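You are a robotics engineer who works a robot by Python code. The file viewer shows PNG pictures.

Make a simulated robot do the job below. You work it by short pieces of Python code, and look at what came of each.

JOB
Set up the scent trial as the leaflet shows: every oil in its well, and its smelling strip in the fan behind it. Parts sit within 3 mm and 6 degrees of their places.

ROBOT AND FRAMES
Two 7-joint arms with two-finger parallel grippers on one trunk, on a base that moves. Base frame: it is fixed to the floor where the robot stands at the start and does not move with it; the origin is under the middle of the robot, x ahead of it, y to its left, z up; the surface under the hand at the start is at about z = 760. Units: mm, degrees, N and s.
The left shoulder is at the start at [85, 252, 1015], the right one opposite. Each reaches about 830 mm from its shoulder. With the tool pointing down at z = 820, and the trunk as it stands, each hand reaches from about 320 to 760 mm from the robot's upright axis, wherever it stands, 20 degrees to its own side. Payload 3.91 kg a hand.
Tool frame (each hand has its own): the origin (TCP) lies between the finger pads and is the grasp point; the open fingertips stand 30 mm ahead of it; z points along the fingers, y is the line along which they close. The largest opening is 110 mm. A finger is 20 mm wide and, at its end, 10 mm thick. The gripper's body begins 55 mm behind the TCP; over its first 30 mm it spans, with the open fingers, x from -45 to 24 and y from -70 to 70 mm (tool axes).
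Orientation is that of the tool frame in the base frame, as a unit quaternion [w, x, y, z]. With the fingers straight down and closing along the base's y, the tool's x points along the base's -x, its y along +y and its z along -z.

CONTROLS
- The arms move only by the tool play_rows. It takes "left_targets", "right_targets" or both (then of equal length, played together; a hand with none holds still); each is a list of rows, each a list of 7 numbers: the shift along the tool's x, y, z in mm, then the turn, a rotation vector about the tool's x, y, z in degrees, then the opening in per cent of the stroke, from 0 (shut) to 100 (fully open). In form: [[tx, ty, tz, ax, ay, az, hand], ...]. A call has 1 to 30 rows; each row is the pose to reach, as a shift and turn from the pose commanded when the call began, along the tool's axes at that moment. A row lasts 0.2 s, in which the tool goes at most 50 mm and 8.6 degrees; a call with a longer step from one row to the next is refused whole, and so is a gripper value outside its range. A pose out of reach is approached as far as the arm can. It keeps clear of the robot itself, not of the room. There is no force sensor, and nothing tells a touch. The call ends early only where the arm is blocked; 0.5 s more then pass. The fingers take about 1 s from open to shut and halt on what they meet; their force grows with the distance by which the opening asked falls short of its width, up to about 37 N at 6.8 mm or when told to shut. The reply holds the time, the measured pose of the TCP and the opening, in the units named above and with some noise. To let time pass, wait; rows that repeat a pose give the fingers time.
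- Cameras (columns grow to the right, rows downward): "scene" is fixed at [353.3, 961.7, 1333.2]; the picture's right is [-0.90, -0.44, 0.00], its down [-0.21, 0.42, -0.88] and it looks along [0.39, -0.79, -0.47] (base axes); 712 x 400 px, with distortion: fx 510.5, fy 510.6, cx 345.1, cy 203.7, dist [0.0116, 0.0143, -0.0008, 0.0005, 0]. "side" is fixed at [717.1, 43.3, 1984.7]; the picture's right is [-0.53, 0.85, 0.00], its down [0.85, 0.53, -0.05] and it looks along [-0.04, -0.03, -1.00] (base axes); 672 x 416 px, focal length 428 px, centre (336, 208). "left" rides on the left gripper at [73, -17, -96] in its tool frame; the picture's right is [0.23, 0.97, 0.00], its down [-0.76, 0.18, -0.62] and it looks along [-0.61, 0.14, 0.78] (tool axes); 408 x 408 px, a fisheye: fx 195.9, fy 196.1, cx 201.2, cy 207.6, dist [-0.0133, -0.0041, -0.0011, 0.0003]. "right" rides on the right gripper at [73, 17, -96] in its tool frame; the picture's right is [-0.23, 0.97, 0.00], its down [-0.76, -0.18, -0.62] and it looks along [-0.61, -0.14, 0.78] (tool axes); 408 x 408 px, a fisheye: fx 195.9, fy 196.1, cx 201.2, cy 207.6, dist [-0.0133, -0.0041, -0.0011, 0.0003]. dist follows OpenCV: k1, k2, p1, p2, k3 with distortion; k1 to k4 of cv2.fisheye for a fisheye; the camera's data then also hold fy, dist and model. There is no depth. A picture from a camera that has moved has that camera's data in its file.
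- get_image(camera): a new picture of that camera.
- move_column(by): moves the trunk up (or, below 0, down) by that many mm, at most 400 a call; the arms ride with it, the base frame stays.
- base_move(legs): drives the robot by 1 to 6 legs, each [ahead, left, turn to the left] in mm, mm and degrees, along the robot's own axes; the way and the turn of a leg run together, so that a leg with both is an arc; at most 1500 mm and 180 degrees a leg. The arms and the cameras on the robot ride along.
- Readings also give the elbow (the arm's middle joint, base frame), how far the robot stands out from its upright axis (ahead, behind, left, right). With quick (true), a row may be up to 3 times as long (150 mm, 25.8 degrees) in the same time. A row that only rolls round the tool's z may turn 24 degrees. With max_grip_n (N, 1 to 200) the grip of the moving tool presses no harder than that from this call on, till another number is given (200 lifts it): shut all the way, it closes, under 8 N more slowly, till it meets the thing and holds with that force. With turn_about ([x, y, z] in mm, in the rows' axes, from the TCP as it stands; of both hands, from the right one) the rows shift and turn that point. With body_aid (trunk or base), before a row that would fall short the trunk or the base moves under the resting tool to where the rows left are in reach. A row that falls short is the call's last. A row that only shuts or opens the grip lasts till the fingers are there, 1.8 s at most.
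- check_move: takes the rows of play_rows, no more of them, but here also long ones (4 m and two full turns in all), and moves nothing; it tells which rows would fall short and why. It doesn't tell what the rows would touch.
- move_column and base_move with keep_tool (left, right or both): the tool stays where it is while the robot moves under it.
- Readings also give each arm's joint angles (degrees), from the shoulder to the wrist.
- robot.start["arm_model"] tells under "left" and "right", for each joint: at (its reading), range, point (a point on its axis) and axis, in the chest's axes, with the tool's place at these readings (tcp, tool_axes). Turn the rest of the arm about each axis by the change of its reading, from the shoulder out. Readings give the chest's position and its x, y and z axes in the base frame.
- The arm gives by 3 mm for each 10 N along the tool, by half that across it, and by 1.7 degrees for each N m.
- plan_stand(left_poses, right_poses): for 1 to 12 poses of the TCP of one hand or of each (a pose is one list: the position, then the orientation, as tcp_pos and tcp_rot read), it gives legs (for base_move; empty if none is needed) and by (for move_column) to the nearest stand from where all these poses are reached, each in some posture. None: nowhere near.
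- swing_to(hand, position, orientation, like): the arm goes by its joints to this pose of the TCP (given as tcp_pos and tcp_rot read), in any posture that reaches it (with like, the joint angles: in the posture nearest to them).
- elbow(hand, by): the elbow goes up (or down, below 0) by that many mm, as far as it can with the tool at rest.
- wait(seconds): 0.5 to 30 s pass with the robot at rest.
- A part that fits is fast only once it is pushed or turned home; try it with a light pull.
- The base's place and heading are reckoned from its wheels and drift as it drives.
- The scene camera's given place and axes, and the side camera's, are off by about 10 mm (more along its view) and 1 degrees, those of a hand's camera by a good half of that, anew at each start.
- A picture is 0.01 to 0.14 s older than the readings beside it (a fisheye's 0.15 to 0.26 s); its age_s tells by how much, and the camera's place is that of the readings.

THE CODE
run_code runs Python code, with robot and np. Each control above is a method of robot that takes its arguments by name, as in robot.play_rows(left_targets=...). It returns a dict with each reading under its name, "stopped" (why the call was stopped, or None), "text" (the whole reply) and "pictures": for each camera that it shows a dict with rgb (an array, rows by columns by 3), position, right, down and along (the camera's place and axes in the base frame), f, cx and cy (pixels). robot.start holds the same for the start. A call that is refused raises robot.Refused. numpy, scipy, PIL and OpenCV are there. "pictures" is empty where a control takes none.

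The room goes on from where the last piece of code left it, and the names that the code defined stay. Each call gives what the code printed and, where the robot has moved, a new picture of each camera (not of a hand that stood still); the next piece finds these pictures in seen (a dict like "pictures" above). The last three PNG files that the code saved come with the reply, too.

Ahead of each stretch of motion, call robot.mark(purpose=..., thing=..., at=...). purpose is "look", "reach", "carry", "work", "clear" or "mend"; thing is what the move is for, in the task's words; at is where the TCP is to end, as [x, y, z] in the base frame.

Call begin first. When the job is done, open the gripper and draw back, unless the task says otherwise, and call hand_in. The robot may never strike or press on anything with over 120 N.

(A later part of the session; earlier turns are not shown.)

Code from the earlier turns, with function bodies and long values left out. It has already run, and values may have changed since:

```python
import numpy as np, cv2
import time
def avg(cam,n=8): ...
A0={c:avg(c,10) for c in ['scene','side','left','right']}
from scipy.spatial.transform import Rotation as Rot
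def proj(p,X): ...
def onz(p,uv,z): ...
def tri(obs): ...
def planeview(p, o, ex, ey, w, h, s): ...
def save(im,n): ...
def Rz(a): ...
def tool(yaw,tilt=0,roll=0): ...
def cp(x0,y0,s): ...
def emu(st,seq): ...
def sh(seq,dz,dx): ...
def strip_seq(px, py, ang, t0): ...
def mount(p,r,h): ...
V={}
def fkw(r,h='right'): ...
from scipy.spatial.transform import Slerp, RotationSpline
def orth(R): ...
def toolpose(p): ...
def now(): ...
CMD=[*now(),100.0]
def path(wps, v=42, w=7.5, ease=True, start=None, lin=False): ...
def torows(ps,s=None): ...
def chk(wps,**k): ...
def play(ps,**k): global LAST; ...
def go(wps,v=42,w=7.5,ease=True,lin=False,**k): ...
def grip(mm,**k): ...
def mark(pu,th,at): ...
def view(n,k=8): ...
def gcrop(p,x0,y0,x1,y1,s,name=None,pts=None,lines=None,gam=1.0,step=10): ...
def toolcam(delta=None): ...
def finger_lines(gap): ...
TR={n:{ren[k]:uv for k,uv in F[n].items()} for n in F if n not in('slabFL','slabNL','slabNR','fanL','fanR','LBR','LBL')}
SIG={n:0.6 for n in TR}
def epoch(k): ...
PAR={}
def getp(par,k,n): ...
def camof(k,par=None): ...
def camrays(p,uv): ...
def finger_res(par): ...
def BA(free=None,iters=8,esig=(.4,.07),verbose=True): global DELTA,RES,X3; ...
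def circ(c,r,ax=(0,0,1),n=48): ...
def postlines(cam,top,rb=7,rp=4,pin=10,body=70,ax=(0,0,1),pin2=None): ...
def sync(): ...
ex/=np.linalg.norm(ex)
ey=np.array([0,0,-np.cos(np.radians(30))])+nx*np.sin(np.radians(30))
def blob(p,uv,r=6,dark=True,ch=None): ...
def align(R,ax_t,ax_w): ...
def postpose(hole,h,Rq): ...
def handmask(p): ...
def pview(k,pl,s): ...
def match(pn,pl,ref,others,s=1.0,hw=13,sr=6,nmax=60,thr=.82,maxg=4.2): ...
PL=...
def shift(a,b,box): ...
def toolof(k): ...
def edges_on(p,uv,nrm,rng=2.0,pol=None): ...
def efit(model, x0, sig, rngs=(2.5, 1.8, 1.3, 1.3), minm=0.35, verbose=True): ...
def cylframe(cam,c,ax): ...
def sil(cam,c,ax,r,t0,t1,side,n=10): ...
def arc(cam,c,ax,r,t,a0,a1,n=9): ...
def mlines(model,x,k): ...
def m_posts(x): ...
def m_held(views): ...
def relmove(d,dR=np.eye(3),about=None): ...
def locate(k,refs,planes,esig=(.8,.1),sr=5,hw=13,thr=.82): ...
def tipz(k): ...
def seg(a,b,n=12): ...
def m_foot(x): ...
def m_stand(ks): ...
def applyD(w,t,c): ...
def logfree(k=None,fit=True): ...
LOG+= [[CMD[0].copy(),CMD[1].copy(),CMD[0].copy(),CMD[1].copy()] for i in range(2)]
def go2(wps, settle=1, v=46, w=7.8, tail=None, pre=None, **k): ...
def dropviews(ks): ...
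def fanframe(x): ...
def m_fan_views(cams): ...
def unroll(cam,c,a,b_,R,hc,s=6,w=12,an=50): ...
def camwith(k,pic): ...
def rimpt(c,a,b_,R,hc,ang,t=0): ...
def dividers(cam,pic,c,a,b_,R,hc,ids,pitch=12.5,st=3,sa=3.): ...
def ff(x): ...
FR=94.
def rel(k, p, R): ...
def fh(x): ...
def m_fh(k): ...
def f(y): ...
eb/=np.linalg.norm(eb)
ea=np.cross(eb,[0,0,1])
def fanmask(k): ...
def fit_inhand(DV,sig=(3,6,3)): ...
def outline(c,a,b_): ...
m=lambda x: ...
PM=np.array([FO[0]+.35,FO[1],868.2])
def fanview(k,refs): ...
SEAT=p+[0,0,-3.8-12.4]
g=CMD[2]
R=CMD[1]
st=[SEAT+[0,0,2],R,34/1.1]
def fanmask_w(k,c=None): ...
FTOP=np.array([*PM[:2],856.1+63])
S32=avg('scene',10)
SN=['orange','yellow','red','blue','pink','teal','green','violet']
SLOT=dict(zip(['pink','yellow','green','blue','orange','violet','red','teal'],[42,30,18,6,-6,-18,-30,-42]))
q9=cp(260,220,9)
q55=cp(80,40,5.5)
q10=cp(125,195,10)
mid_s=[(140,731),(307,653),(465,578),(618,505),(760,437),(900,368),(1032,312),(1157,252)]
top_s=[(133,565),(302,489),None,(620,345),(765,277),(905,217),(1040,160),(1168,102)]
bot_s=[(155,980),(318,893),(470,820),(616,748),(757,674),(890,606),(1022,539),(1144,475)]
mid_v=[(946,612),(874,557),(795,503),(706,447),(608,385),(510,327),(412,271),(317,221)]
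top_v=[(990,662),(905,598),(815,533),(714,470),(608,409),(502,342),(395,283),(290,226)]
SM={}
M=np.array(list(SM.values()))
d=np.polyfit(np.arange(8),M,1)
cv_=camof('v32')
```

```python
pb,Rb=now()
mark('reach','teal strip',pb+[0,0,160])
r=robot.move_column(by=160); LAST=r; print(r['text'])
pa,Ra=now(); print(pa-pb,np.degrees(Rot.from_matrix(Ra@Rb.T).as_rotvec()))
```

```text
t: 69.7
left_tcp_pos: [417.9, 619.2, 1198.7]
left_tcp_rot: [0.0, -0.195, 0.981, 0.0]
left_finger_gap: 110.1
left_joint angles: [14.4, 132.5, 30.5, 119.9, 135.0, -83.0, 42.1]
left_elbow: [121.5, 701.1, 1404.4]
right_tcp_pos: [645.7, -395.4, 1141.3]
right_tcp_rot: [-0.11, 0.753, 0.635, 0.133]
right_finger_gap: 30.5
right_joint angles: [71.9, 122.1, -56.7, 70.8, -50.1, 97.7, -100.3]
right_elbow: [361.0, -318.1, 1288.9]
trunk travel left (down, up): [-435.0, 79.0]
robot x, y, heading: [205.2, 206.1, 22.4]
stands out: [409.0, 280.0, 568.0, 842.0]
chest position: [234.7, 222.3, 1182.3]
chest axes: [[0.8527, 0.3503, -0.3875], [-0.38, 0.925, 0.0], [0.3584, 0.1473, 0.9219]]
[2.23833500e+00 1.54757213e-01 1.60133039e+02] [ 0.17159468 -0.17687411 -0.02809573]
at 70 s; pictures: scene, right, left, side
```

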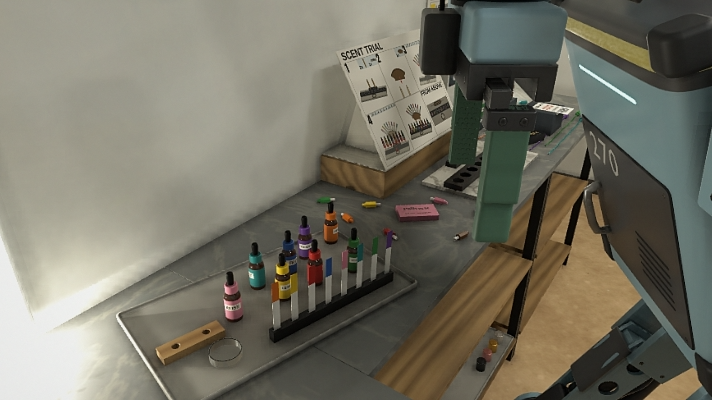

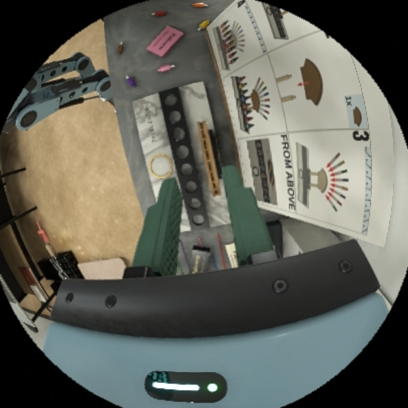

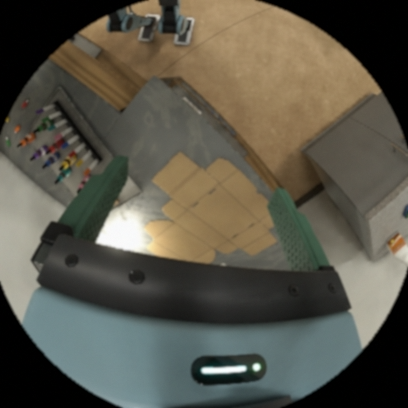

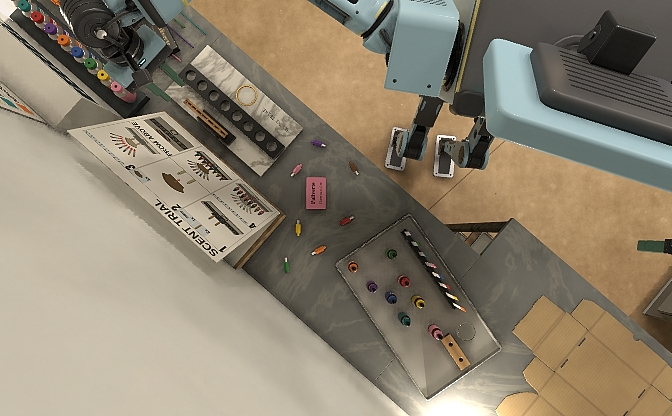

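```python
CMD[0]=CMD[0]+[0,0,160]
for e in LOG: pass
view('v33'); fanmask_w('v33'); logfree()
RY=-24.7; ra=Rz(RY)@[1,0,0.]; rb=Rz(RY)@[0,1,0.]
S0={n:np.array([721.2,444.3,875.2])-rb*34.05*i for i,n in enumerate(SN)}
TAU=dict(teal=30,red=22,violet=12,orange=0,blue=0,green=-4,yellow=-10,pink=-15)
FAC=FTOP-[0,0,FR]
def slotframe(th,c=None,a=None,b_=None):
    a=ea if a is None else a; b_=eb if b_ is None else b_; Z=np.cross(a,b_); t=np.radians(th)
    up=np.sin(t)*b_+np.cos(t)*Z; return np.array([a,np.cross(up,a),up]).T
def strip_poses(n):
    Rp=tool(RY-90,TAU[n]); gp=S0[n]-[0,0,12]-Rp[:,2]*20
    Fs=Rz(RY); top_t=Rp.T@(S0[n]-gp); F_t=Rp.T@Fs
    Fq=slotframe(SLOT[n]); Rq=Fq@F_t.T
    at=lambda r:FAC+Fq[:,2]*(r+110)-Rq@top_t    # r: radius of the strip's lower end
    return gp,Rp,at,Rq
def slerp(A,B,t): return Slerp([0,1],Rot.from_matrix(np.array([A,B])))([t]).as_matrix()[0]
def carry_wps(gp,Rp,h,Rq):
    z=max(h[2]+15,1030)
    w=[(gp+[0,0,75]-ra*12,Rp),(np.array([min(gp[0]+10,690),gp[1]-130,1020]),slerp(Rp,Rq,.1)),(np.array([685,-70,z]),slerp(Rp,Rq,.5))]
    if h[1]<-330: w.append((np.array([660,-290,max(z,1065)]),slerp(Rp,Rq,.8)))
    if h[1]<-470: w.append((np.array([635,h[1]+75,max(z,1065)]),slerp(Rp,Rq,.95)))
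    return w
for n in ['teal','red','violet','orange','blue','green','yellow','pink']:
    gp,Rp,at,Rq=strip_poses(n)
    seq=[([690,-100,1050],slerp(CMD[1],Rp,.5)),(gp+[0,0,60],Rp),(gp,Rp)]+carry_wps(gp,Rp,at(108),Rq)+[(at(115),Rq),(at(76),Rq)]
    print(n,gp.round(0),at(108).round(0),robot.check_move(right_targets=torows([(np.array(p,float),R,20) for p,R in seq]))['text'][:200])
```

```text
chain fix [ 0.02  0.03 -0.  ] [ 0.3 -0.1 -0. ] left [ 0.8 -0.   0. ]
teal [654. 299. 881.] [ 621. -529.  998.] every row is in reach
red [696. 389. 882.] [ 628. -493. 1023.] every row is in reach
violet [623. 232. 883.] [ 635. -454. 1041.] every row is in reach
orange [721. 444. 883.] [ 642. -412. 1050.] every row is in reach
blue [679. 351. 883.] [ 650. -366. 1050.] every row is in reach
green [635. 257. 883.] [ 658. -322. 1040.] every row is in reach
yellow [706. 410. 883.] [ 665. -281. 1022.] every row is in reach
pink [662. 316. 883.] [ 672. -244.  996.] every row is in reach
at 70 s; pictures: scene, side
```

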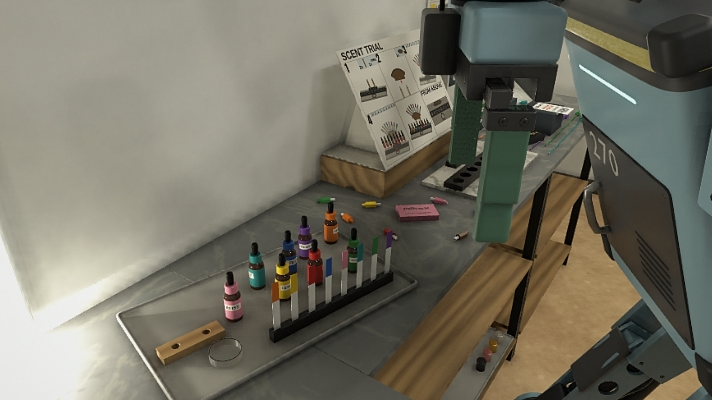

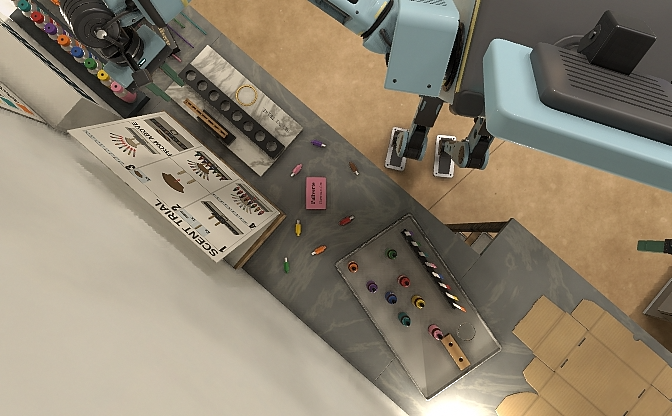

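```python
n='teal'; gp,Rp,at,Rq=strip_poses(n); hov=gp+[0,0,40]
mark('reach','teal strip',hov)
go2([([685,-100,1070],slerp(CMD[1],Rp,.4)),([680,170,990],slerp(CMD[1],Rp,.85)),(hov+[0,-4,18],Rp,22)],tail=(hov,Rp,22,10),settle=2)
view('v34'); logfree(); cv_=camof('v34')
def stripbox(top,F,L=110,w=14,t=0):
    P=lambda s,z:top+F[:,1]*s*w/2-F[:,2]*z+F[:,0]*t
    return np.vstack([seg(P(-1,0),P(1,0),4),seg(P(1,0),P(1,L),10),seg(P(1,L),P(-1,L),4),seg(P(-1,L),P(-1,0),10)])
gcrop(V['v34'],120,10,280,260,5,'a.png',gam=.8,lines=[proj(cv_,stripbox(S0[k],Rz(RY),88)) for k in SN[3:]])
```

```text
NOT MOVED 19 right hand would fall short: row 15, 16, 17, 18, 19 (row 15: joint 1, 2 at its end (1 is at the shoulder); short by 41.0 mm and 2.0 degrees; another posture of the arm reaches the last pose; with body_aid the robot looks for a place from which the rows are in reach)
chain fix [ 0.01  0.02 -0.  ] [ 0.2 -0.  -0. ] left [ 0.6 -0.   0. ]
at 70 s; pictures: scene, side, a.png
```

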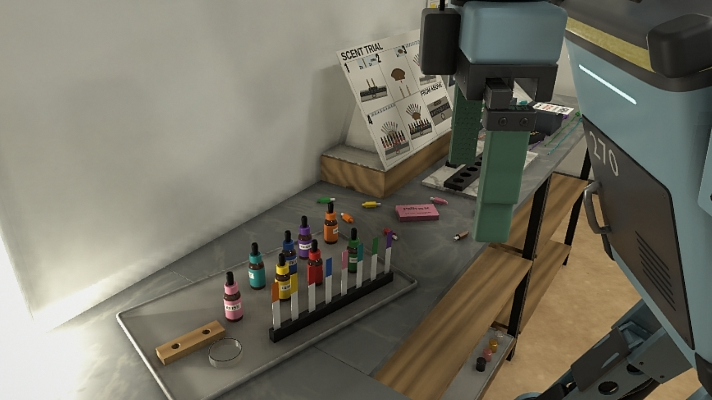

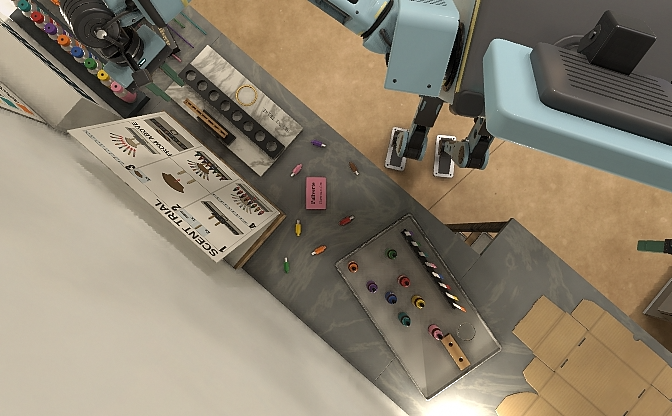

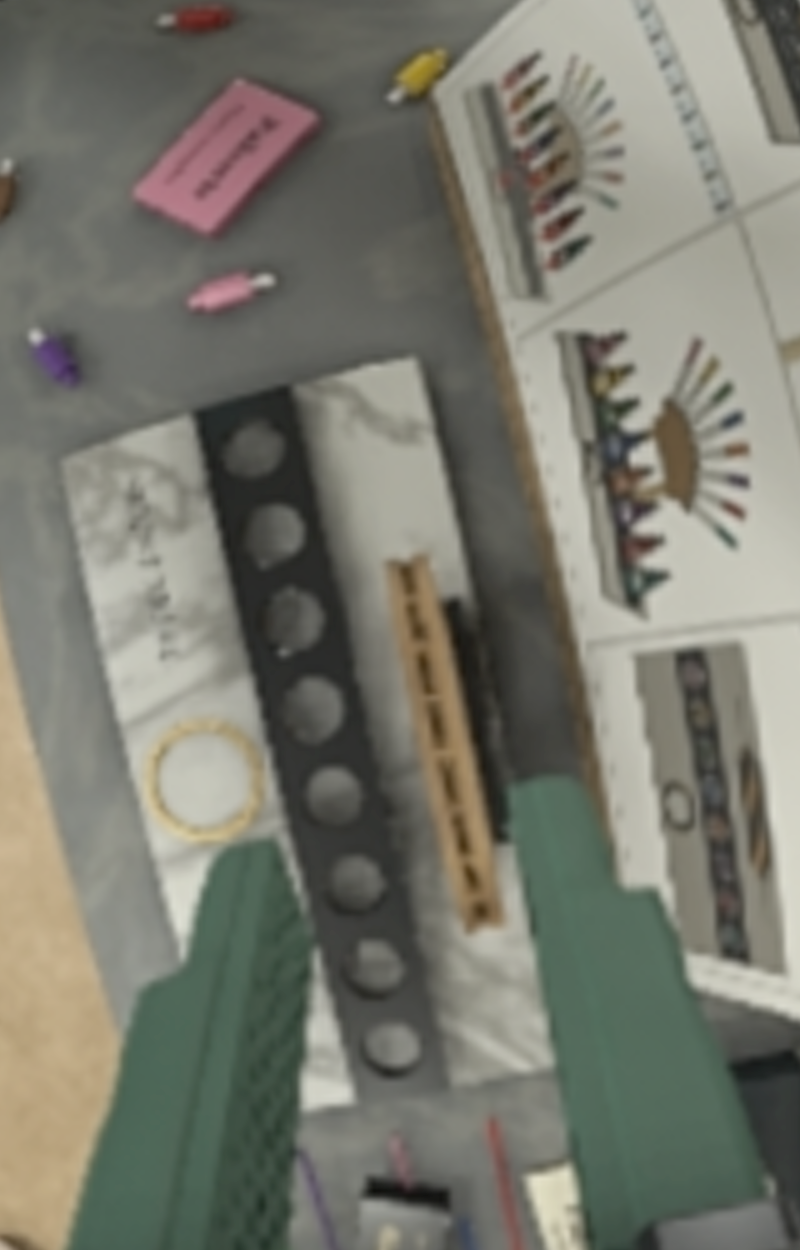

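```python
import itertools
def build(wps,v=46,w=7.8,tail=None,pre=None,start=None):
    ps=list(pre or []); st=list(ps[-1]) if ps else start
    ps+=path(wps,v,w,start=st)
    if tail: ps+=path([tail[:3]],tail[3],w,ease=False,start=list(ps[-1]))
    return ps
def ok(ps):
    if len(ps)>30:
        idx=np.unique(np.round(np.linspace(0,len(ps)-1,30)).astype(int)); ps=[ps[i] for i in idx]
    try: return robot.check_move(right_targets=torows(ps))['text']
    except robot.Refused as e: return 'REF '+str(e)
res_=[]
for x1,z1,f1,x2,z2,f2 in [(685,1050,.5,680,990,.8),(685,1000,.5,680,970,.8),(720,1050,.5,710,990,.8),(720,1000,.4,710,970,.7),(750,1030,.4,720,980,.7),(685,1030,.2,680,970,.6),(720,1030,.1,710,970,.5)]:
    ps=build([([x1,-100,z1],slerp(CMD[1],Rp,f1)),([x2,150,z2],slerp(CMD[1],Rp,f2)),(hov+[0,-4,18],Rp,22)],tail=(hov,Rp,22,10))
    print(x1,z1,f1,x2,z2,f2,len(ps),ok(ps)[:150])
```

```text
685 1050 0.5 680 990 0.8 19 right hand would fall short: row 15, 16, 17, 18, 19 (row 15: joint 1, 2 at its end (1 is at the shoulder); short by 37.0 mm and 2.0 degrees; another p
685 1000 0.5 680 970 0.8 19 every row is in reach
720 1050 0.5 710 990 0.8 20 right hand would fall short: row 15, 16, 17, 18, 19, 20 (row 15: joint 1, 2 at its end (1 is at the shoulder); short by 6.0 mm and 0.0 degrees; anothe
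720 1000 0.4 710 970 0.7 20 every row is in reach
750 1030 0.4 720 980 0.7 20 every row is in reach
685 1030 0.2 680 970 0.6 19 every row is in reach
720 1030 0.1 710 970 0.5 20 every row is in reach
at 70 s; pictures: scene, side
```

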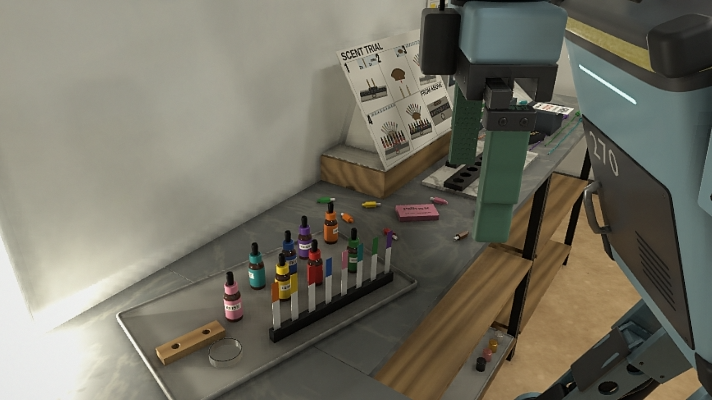

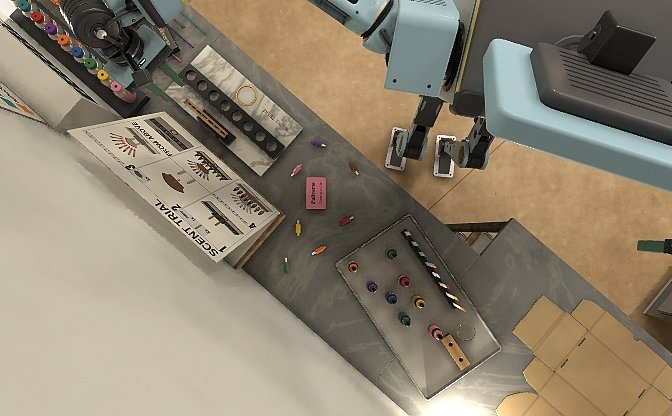

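```python
mark('reach','teal strip',hov)
go2([([720,-100,995],slerp(CMD[1],Rp,.3)),([705,150,960],slerp(CMD[1],Rp,.65)),(hov+[0,-4,18],Rp,22)],tail=(hov,Rp,22,10),settle=2)
view('v34'); logfree(); cv_=camof('v34')
gcrop(V['v34'],120,10,280,260,5,'a.png',gam=.8,lines=[proj(cv_,stripbox(S0[k],Rz(RY),88)) for k in SN[3:]])
```

```text
t 74.3 tcp [653.4 298.2 919.3] err [-0.79 -0.47 -1.21] rot [-0.22 -0.16 -0.23] gap 22.3 q [112.7, 11.4, -105.4, 80.7, -74.8, 102.0, 25.9] chest [233.7, 222.9, 1181.7]
chain fix [-0.03 -0.02  0.  ] [-0.1 -0.1 -0.5] left [-0.7 -0.4 -0.7]
at 74 s; pictures: scene, right, side, a.png
```

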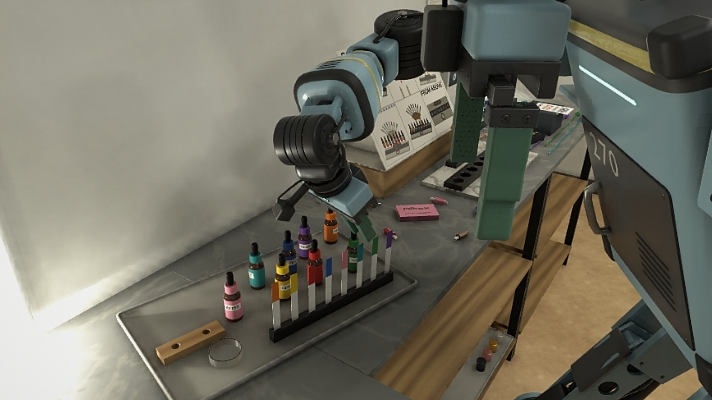

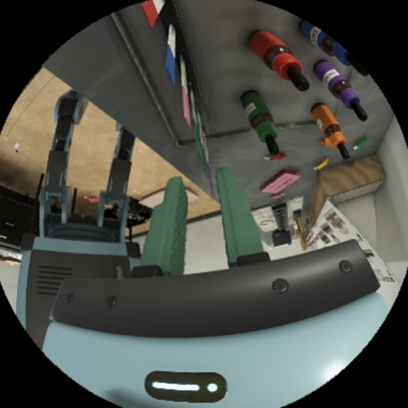

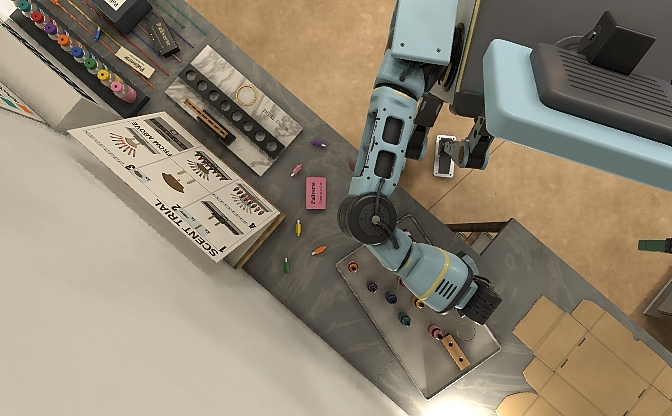

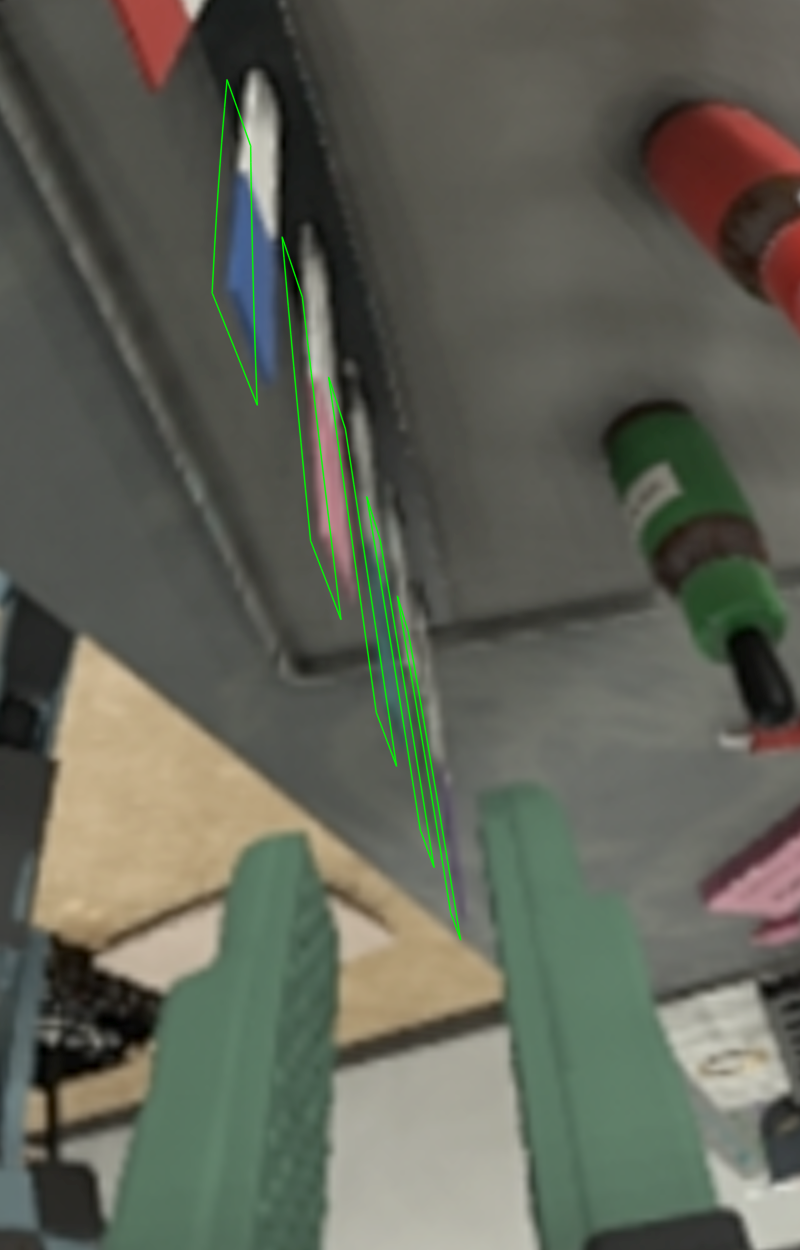

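```python
gcrop(V['v34'],135,0,235,200,7,'a.png',gam=.7)
gcrop(V['v34'],230,15,380,200,7,'b.png',gam=.7,pts=[proj(cv_,X3[k]) for k in ['red','green','violet','orange','blue','w_yel','w_green','w_red']])
```

```text
at 74 s; pictures: a.png, b.png
```

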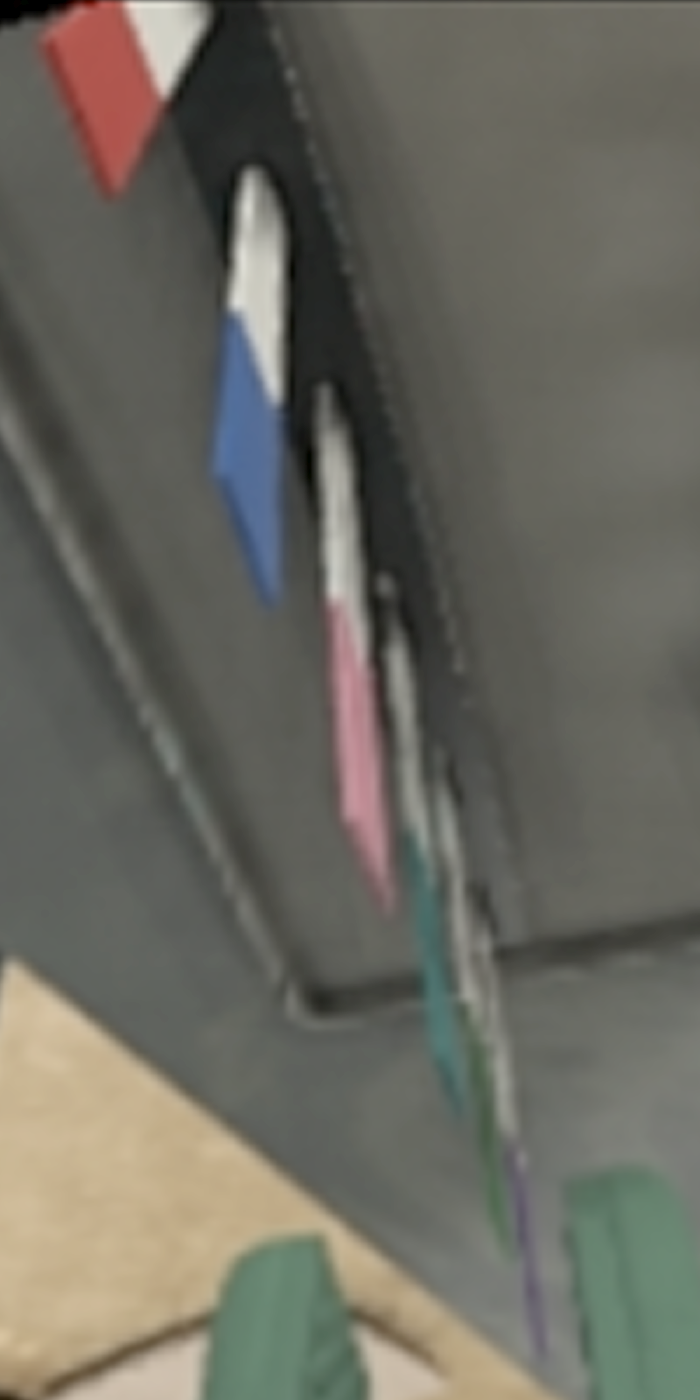

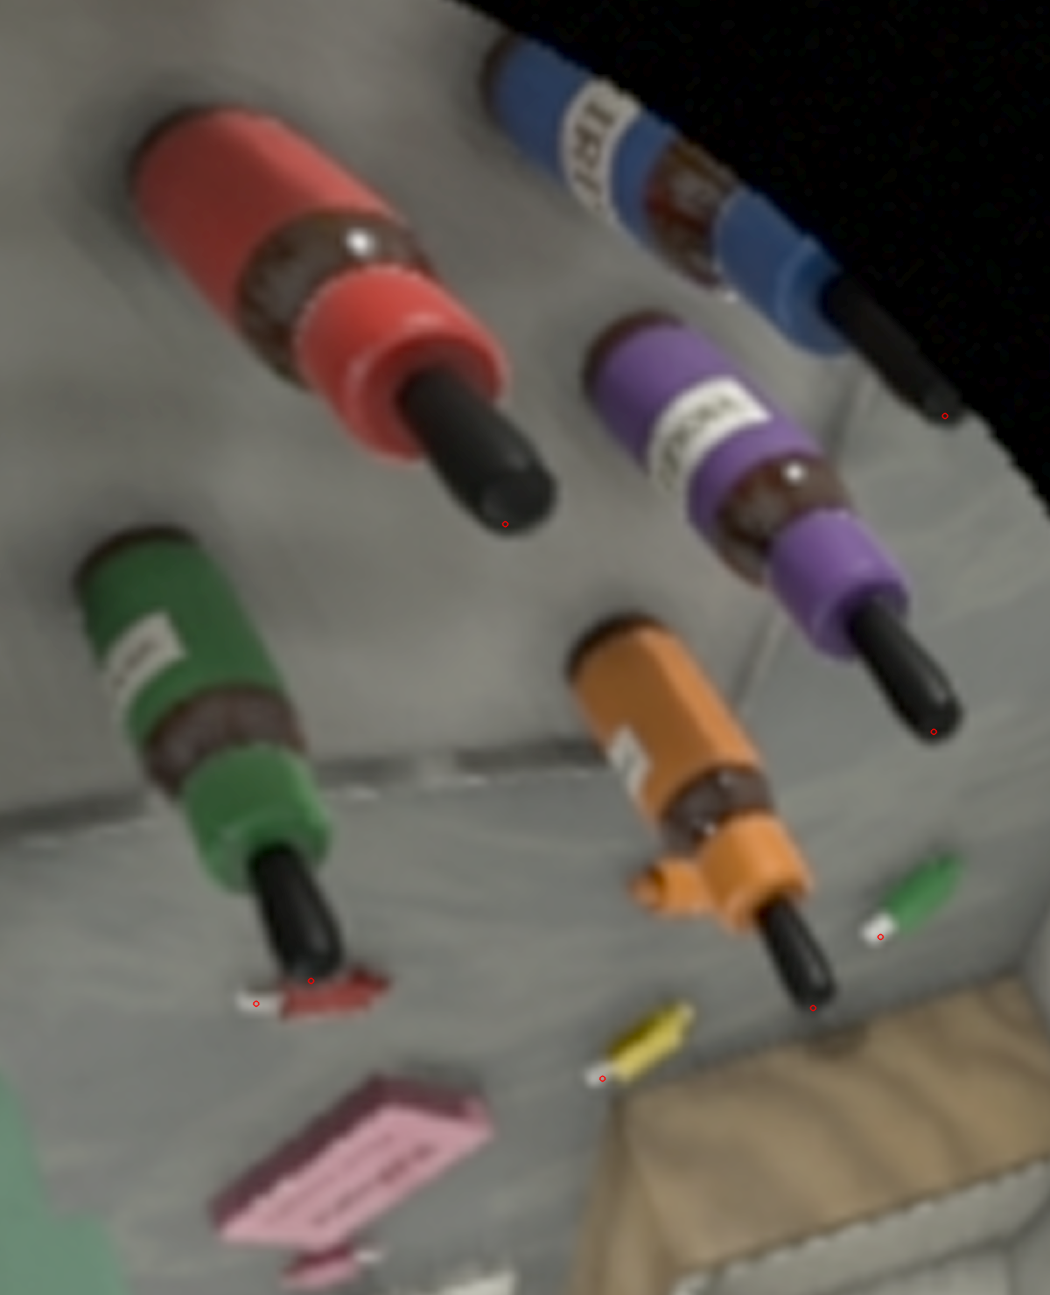

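```python
k7=cp(135,0,7); k7b=cp(230,15,7); av=lambda f,a,b_:tuple((np.array(f(*a))+f(*b_))/2)
for nme,uv in {'red':(517,497),'green':(312,957),'violet':(936,718),'orange':(815,990),'w_yel':(599,1077),'w_green':(877,931),'w_red':(252,1001)}.items(): TR[nme]['v34']=k7b(*uv)
TR['trayNR']['v34']=k7(303,1015)
for nme in ['s_orange','s_violet','s_blue']: TR.pop(nme,None)
for i,nme in enumerate(SN):
    TR['sm_'+nme]={'scene':q9(*mid_s[i]),'v1':q55(*mid_v[i])}; SIG['sm_'+nme]=.5
    TR['st_'+nme]={'v1':q55(*top_v[i])}; SIG['st_'+nme]=.6
    if top_s[i]: TR['st_'+nme]['scene']=q9(*top_s[i])
for nme,t,m in [('red',((46,42),(113,197)),None),('blue',((218,472),(271,604)),((233,313),(283,408))),('pink',((348,818),(390,913)),((333,600),(368,667))),('teal',((437,1060),(460,1118)),((405,830),(430,875))),('green',((494,1215),(508,1258)),None),('violet',((538,1325),(545,1358)),None)]:
    TR['st_'+nme]['v34']=av(k7,*t)
    if m: TR['sm_'+nme]['v34']=av(k7,*m)
TR['sm_violet']['l0']=q10(187,402); TR['sm_green']['l0']=q10(318,470); TR['sm_teal']['l0']=q10(445,535); TR['sm_pink']['l0']=q10(565,590);TR['sm_blue']['l0']=q10(680,637)
dropviews(['v27','v29','v30','v31'])
for k,refs in [('v33',['v0','v32','v28','side','v5']),]:
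    for pn in ['slab','leaf','tabM']: print(match(pn,PL[pn],k,refs,hw=15),end=' ')
t0_=time.time(); BA(esig=(1.0,.12),verbose=1,iters=5); print(time.time()-t0_, PAR['e_v34'].round(2))
for nme in SN: print(nme,X3['st_'+nme].round(1),X3['sm_'+nme].round(1),{k:round(float(RES['st_'+nme,k]),1) for k in TR['st_'+nme]},((X3['st_'+nme]-S0[nme])@Rz(RY)).round(1),((X3['sm_'+nme]-S0[nme])@Rz(RY)).round(1))
print(X3['holeR'],X3['holeL'])
```

```text
{'v0': 10, 'v32': 18, 'v28': 16, 'side': 6, 'v5': 2} {'v0': 6, 'v32': 22, 'v28': 12, 'side': 29, 'v5': 11} {'v0': 2, 'v32': 8, 'v28': 6} dr [-1.87 -2.04  8.41 -0.6  -0.54 -0.3 ] sd [0.31 0.18 0.7  0.06 0.07 0.06]
dl [-1.25 -1.25  2.4  -0.2   0.13 -0.05] sd [2.67 2.98 2.44 0.32 0.32 0.25]
scene [ 6.07 -5.09 -2.51 -0.73 -0.05 -0.52] sd [2.03 0.98 2.22 0.07 0.15 0.07]
side [ 3.32  2.09  2.2   0.41  0.09 -0.6 ] sd [2.14 2.1  1.08 0.09 0.11 0.05]
fing [ 0.72 -0.86 -0.83] sd [0.18 0.76 0.14]
ep0 [ 2.2   1.42 -0.11 -0.2 ] sd [1.23 1.15 0.46 0.13]
e_v32 [ 1.08 -0.47 -0.21 -0.01 -0.03 -0.07] 117 med px 0.05
e_v33 [-0.96 -0.09 -1.22 -0.1   0.05  0.06] 71 med px 0.08
e_v34 [-0.59 -0.36  0.87 -0.06 -0.03  0.06] 17 med px 0.25
finger res [-0.5 -0.5  0.9  1.9 -1.2 -0.6  0.4  0.6  1.2  0.5 -0.9  0.3 -0.9 -0.7
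  0.7  0.3  0.3  0.3 -1.  -1.2]
8.36369013786316 [-0.59 -0.36  0.87 -0.06 -0.03  0.06]
orange [721.  444.8 875.4] [723.5 440.8 836.6] {'v1': 0.4, 'scene': 0.3} [-0.4  0.4  0.2] [  3.5  -2.2 -38.6]
yellow [707.1 413.3 874.6] [708.6 411.1 837.8] {'v1': 0.1, 'scene': 0.1} [ 0.1 -0.  -0.6] [  2.4  -1.4 -37.4]
red [693.5 380.8 875.3] [694.5 381.4 839. ] {'v1': 1.1, 'v34': 0.2} [ 1.4 -1.1  0.1] [  2.   -0.3 -36.2]
blue [679.4 350.5 874.6] [680.5 349.5 839.1] {'v1': 0.4, 'scene': 0.4, 'v34': 0.1} [ 1.2 -0.5 -0.6] [  2.6  -1.  -36.1]
pink [665.7 319.9 875.4] [666.4 318.9 838.9] {'v1': 0.7, 'scene': 0.5, 'v34': 0.1} [ 1.6 -0.   0.2] [  2.7  -0.6 -36.3]
teal [651.3 289.1 874.9] [652.  288.1 839. ] {'v1': 0.2, 'scene': 0.4, 'v34': 0.2} [ 1.4  0.  -0.3] [  2.4  -0.6 -36.2]
green [637.2 258.4 873.9] [637.6 256.1 838.2] {'v1': 0.3, 'scene': 0.4, 'v34': 0.1} [ 1.4  0.3 -1.3] [  2.7  -1.7 -37. ]
violet [623.  226.9 872.9] [623.2 225.  838. ] {'v1': 0.5, 'scene': 0.4, 'v34': 0.3} [ 1.6 -0.2 -2.3] [  2.6  -1.9 -37.2]
[ 640.01323565 -424.00400634  785.77531134] [ 652.34880975 -354.29597137  786.2012484 ]
at 74 s; pictures: none, as the robot has not moved
```

```python
S0={n:np.array([721.2,444.3,875.0])-rb*34.05*i+ra*(1.6 if i>1 else .8) for i,n in enumerate(SN)}
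gp,Rp,at,Rq=strip_poses('teal')
t,Rt=rel('v34',gp,Rp)
mark('reach','teal strip',gp)
ps=path([(t,Rt,14)],v=14); play(ps+[ps[-1]])
view('v35'); cv_=camof('v35')
gcrop(V['v35'],140,40,260,260,6,'a.png',gam=.7,lines=[proj(cv_,stripbox(S0[k],Rz(RY),88)) for k in ['pink','teal']])
gcrop(avg('scene',6),300,170,420,320,7,'b.png',gam=.8)
```

```text
t 75.8 tcp [656.3 297.  878.8] err [-0.6  -1.92 -1.32] rot [-0.06 -0.18  0.05] gap 14.0 q [108.8, 10.5, -107.2, 77.8, -78.0, 98.9, 23.5] chest [233.8, 223.0, 1181.7]
at 76 s; pictures: scene, right, side, a.png, b.png
```

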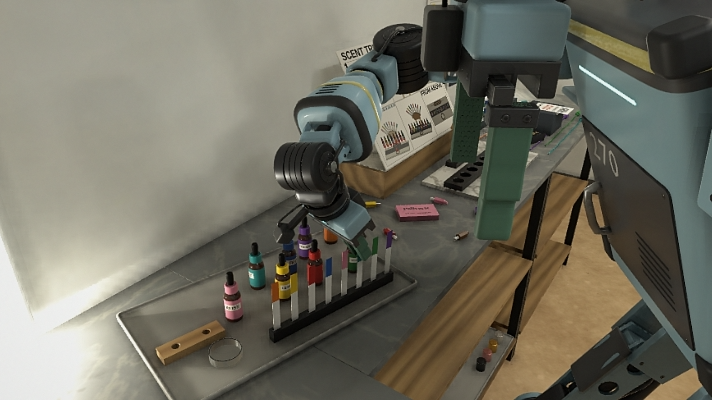

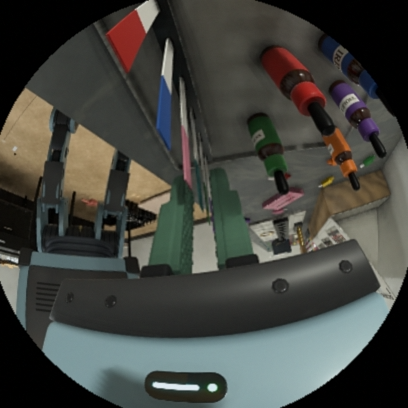

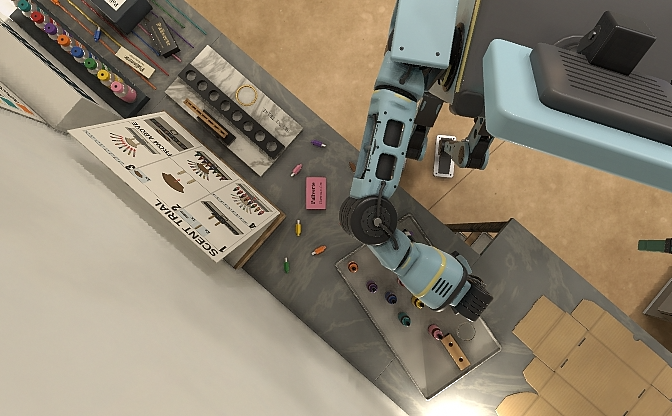

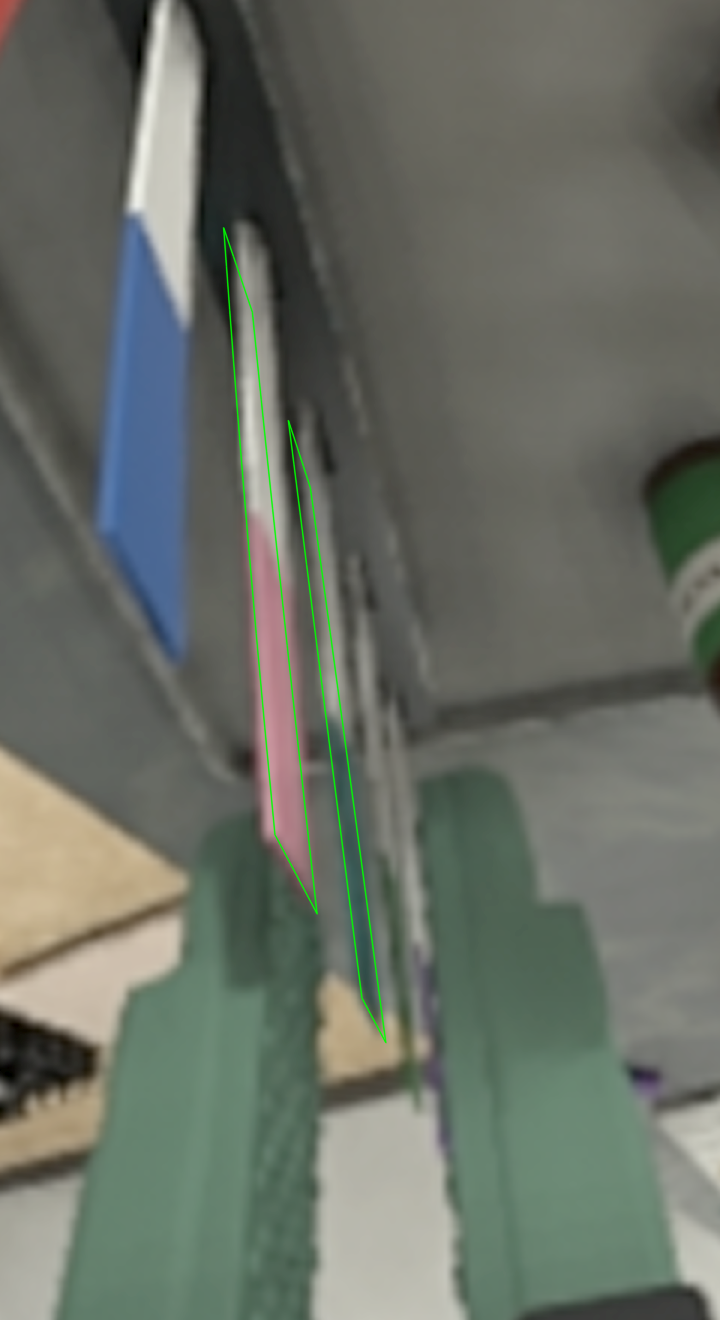

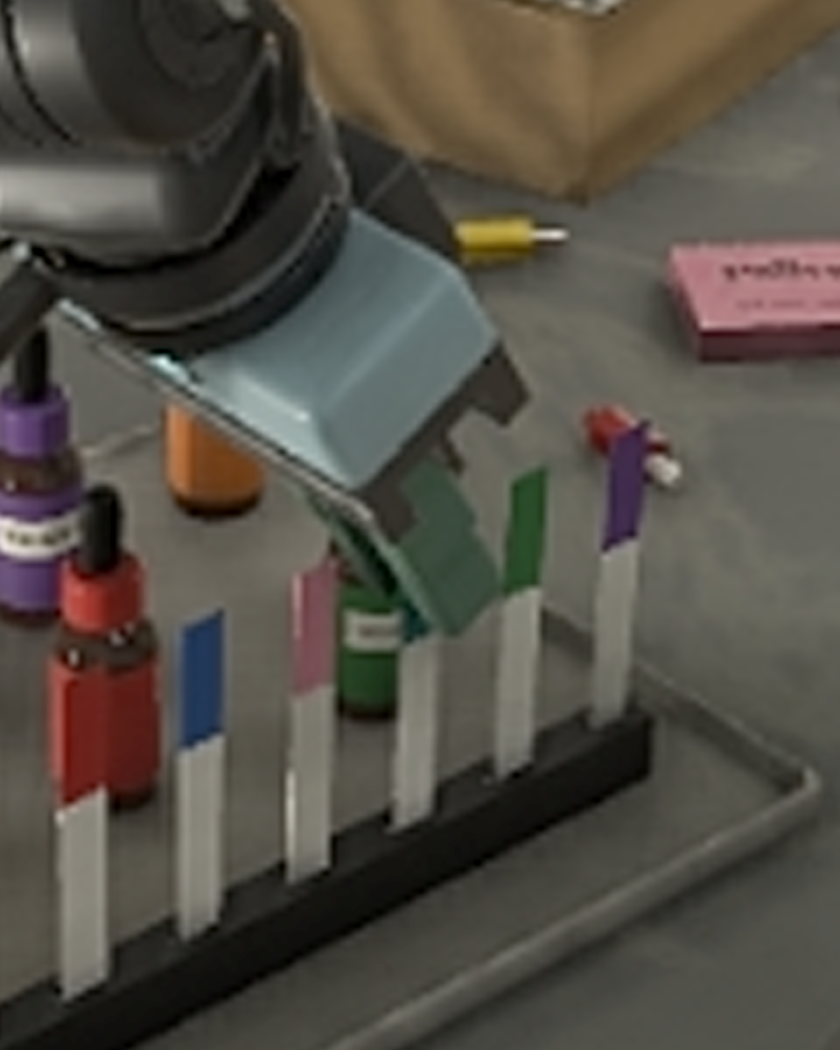

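```python
k6c=cp(140,40,6)
TR['st_blue']['v35']=av(k6c,(104,533),(178,662)); TR['sm_blue']['v35']=av(k6c,(135,213),(189,328)); TR['st_pink']['v35']=av(k6c,(270,835),(310,908)); TR['sm_pink']['v35']=av(k6c,(256,513),(295,590))
TR['st_teal']['v35']=av(k6c,(358,998),(381,1040)); TR['sm_teal']['v35']=av(k6c,(333,715),(355,760)); TR['trayNR']['v35']=k6c(228,777)
print(match('tabM',PL['tabM'],'v35',['v34'],hw=14),match('tray',PL['tray'],'v35',['v34'],hw=14))
BA(free=['e_v35','e_v34'],iters=4,esig=(1,.12),verbose=0); print(PAR['e_v35'].round(2),PAR['e_v34'].round(2))
for nme in ['blue','pink','teal']: print(nme,((X3['st_'+nme]-S0[nme])@Rz(RY)).round(1),((X3['sm_'+nme]-S0[nme])@Rz(RY)).round(1))
cv_=camof('v35')
for nme,uv in [('pink',(246,222)),('teal',(308,402))]:
    X=onz(cv_,np.array(k6c(*uv)),786.5); print(nme,((X-S0[nme])@Rz(RY)).round(1))
pt,Rt=toolof('v35'); print('hand vs plan',((pt-gp)@Rz(RY)).round(2))
```

```text
{'v34': 8} {'v34': 6}
[ 0.16 -0.26  0.26  0.02 -0.04  0.04] [-0.48 -0.28  0.8  -0.08 -0.    0.05]
blue [-0.4 -0.5 -0.7] [  1.   -0.9 -35.9]
pink [-0.1 -0.2 -0.2] [  1.2  -0.7 -35.9]
teal [-0.1  0.  -0.1] [  1.   -0.7 -36.2]
pink [  3.1   6.4 -88.5]
teal [  3.8   8.7 -88.5]
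hand vs plan [ 1.3  -0.88 -1.32]
at 76 s; pictures: none, as the robot has not moved
```

```python
n='teal'; R=CMD[1]; p=CMD[0]+ra*1.9
mark('reach','teal strip',p)
play([(p,R,8/1.1),(p,R,0),(p,R,0)])
view('v36',6)
ptg=pt+ra*1.9; Ft=Rt.T@Rz(RY); topt=Rt.T@(S0[n]-ptg); topt[1]=0; print(topt,Ft.round(3))
def squareF(F):
    up=F[:,2].copy(); up[1]=0; up/=np.linalg.norm(up); a=np.array([0,1.,0]); return np.array([a,np.cross(up,a),up]).T
Ft=squareF(Ft)
Fq=slotframe(SLOT[n]); Rq=Fq@Ft.T; at=lambda r:FAC+Fq[:,2]*(r+110)-Rq@topt
h=at(108); pre=path([(p+[0,0,14],R),(p+[0,0,32],R)],v=12,ease=False)
cands=[]
for x1,z1,z2 in [(705,1000,1040),(720,990,1030),(690,1010,1045)]:
    w=[(p+[0,0,85]-ra*14,R),([680,160,990],slerp(R,Rq,.25)),([x1,-70,z1],slerp(R,Rq,.6)),([660,-290,z2],slerp(R,Rq,.85)),([632,-450,z2],Rq),(at(124),Rq)]
    ps=build(w,pre=pre,tail=(h,Rq,None,9)); t_=ok(ps); print(len(ps),t_[:150]); cands.append((ps,t_))
tc=toolcam()
gcrop(V['v36'],160,90,240,240,8,'a.png',gam=.7,lines=[proj(tc,stripbox(topt,Ft))])
```

```text
t 76.5 tcp [657.9 296.6 879.4] err [-0.72 -1.47 -0.75] rot [-0.17 -0.2   0.1 ] gap 0.0 q [108.9, 10.6, -107.2, 77.6, -78.1, 99.0, 23.3] chest [233.8, 223.0, 1181.7]
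[-5.91607201  0.          7.99822174] [[-0.004  0.868 -0.497]
 [ 1.     0.004 -0.001]
 [ 0.002 -0.497 -0.868]]
27 every row is in reach
27 every row is in reach
27 every row is in reach
at 77 s; pictures: scene, right, side, a.png
```

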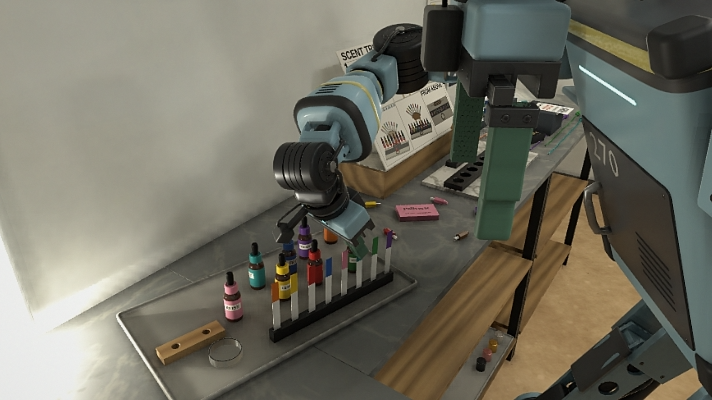

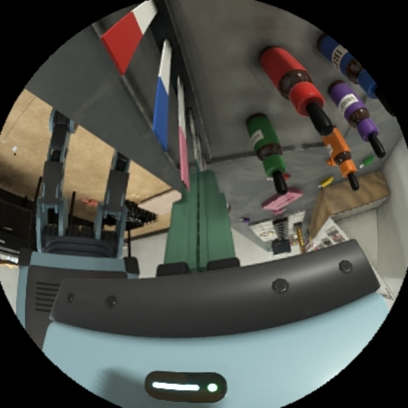

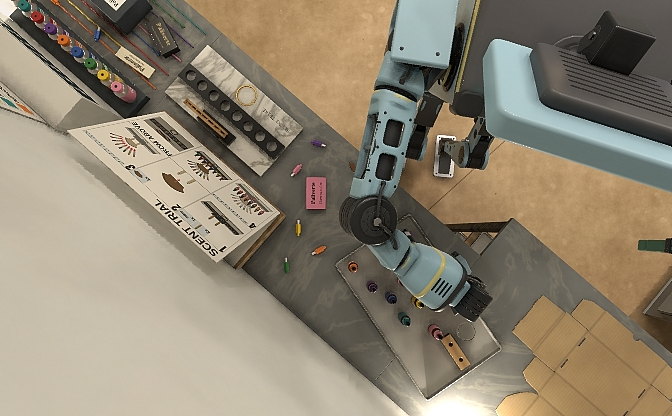

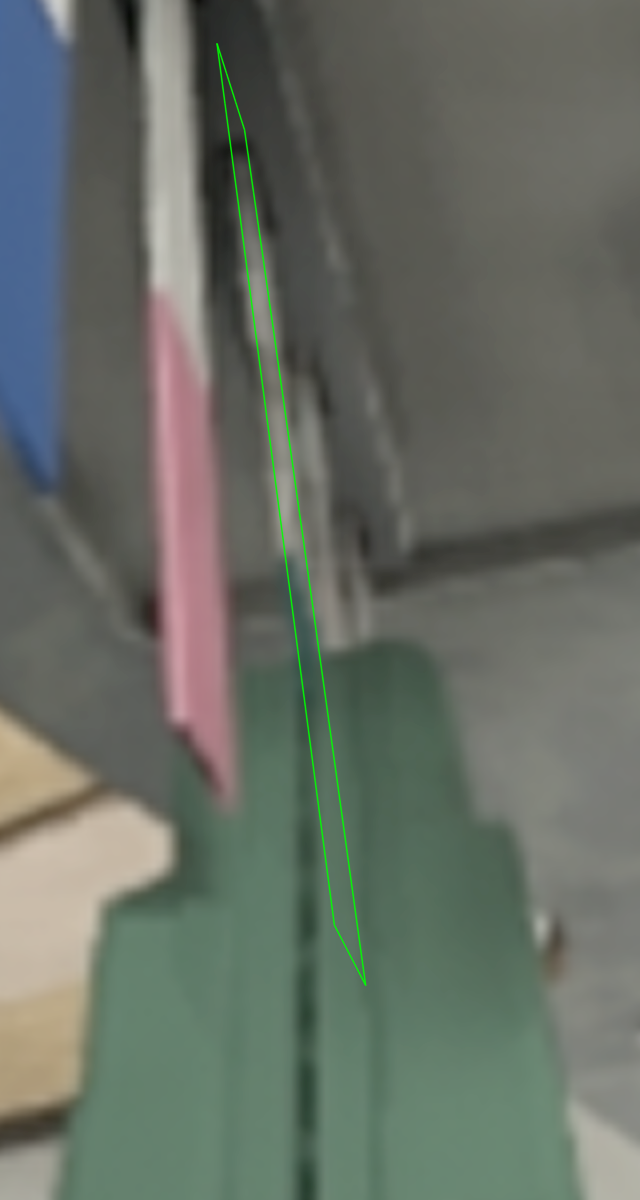

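```python
mark('carry','teal strip',h)
play(pre+[(p+[0,0,45]-ra*3,R,0)])
view('v37',6)
gcrop(V['v37'],160,80,240,240,8,'a.png',gam=.7,lines=[proj(tc,stripbox(topt,Ft))])
gcrop(avg('scene',6),300,170,420,320,7,'b.png',gam=.8,lines=[proj(camof('scene'),stripbox(now()[0]+now()[1]@topt,now()[1]@Ft))])
```

```text
t 77.8 tcp [656.5 298.6 924.2] err [ 0.61 -0.78 -0.89] rot [-0.04 -0.21  0.16] gap 0.0 q [112.8, 11.8, -104.6, 80.7, -75.0, 102.6, 25.1] chest [233.8, 223.0, 1181.7]
at 78 s; pictures: scene, right, side, a.png, b.png
```

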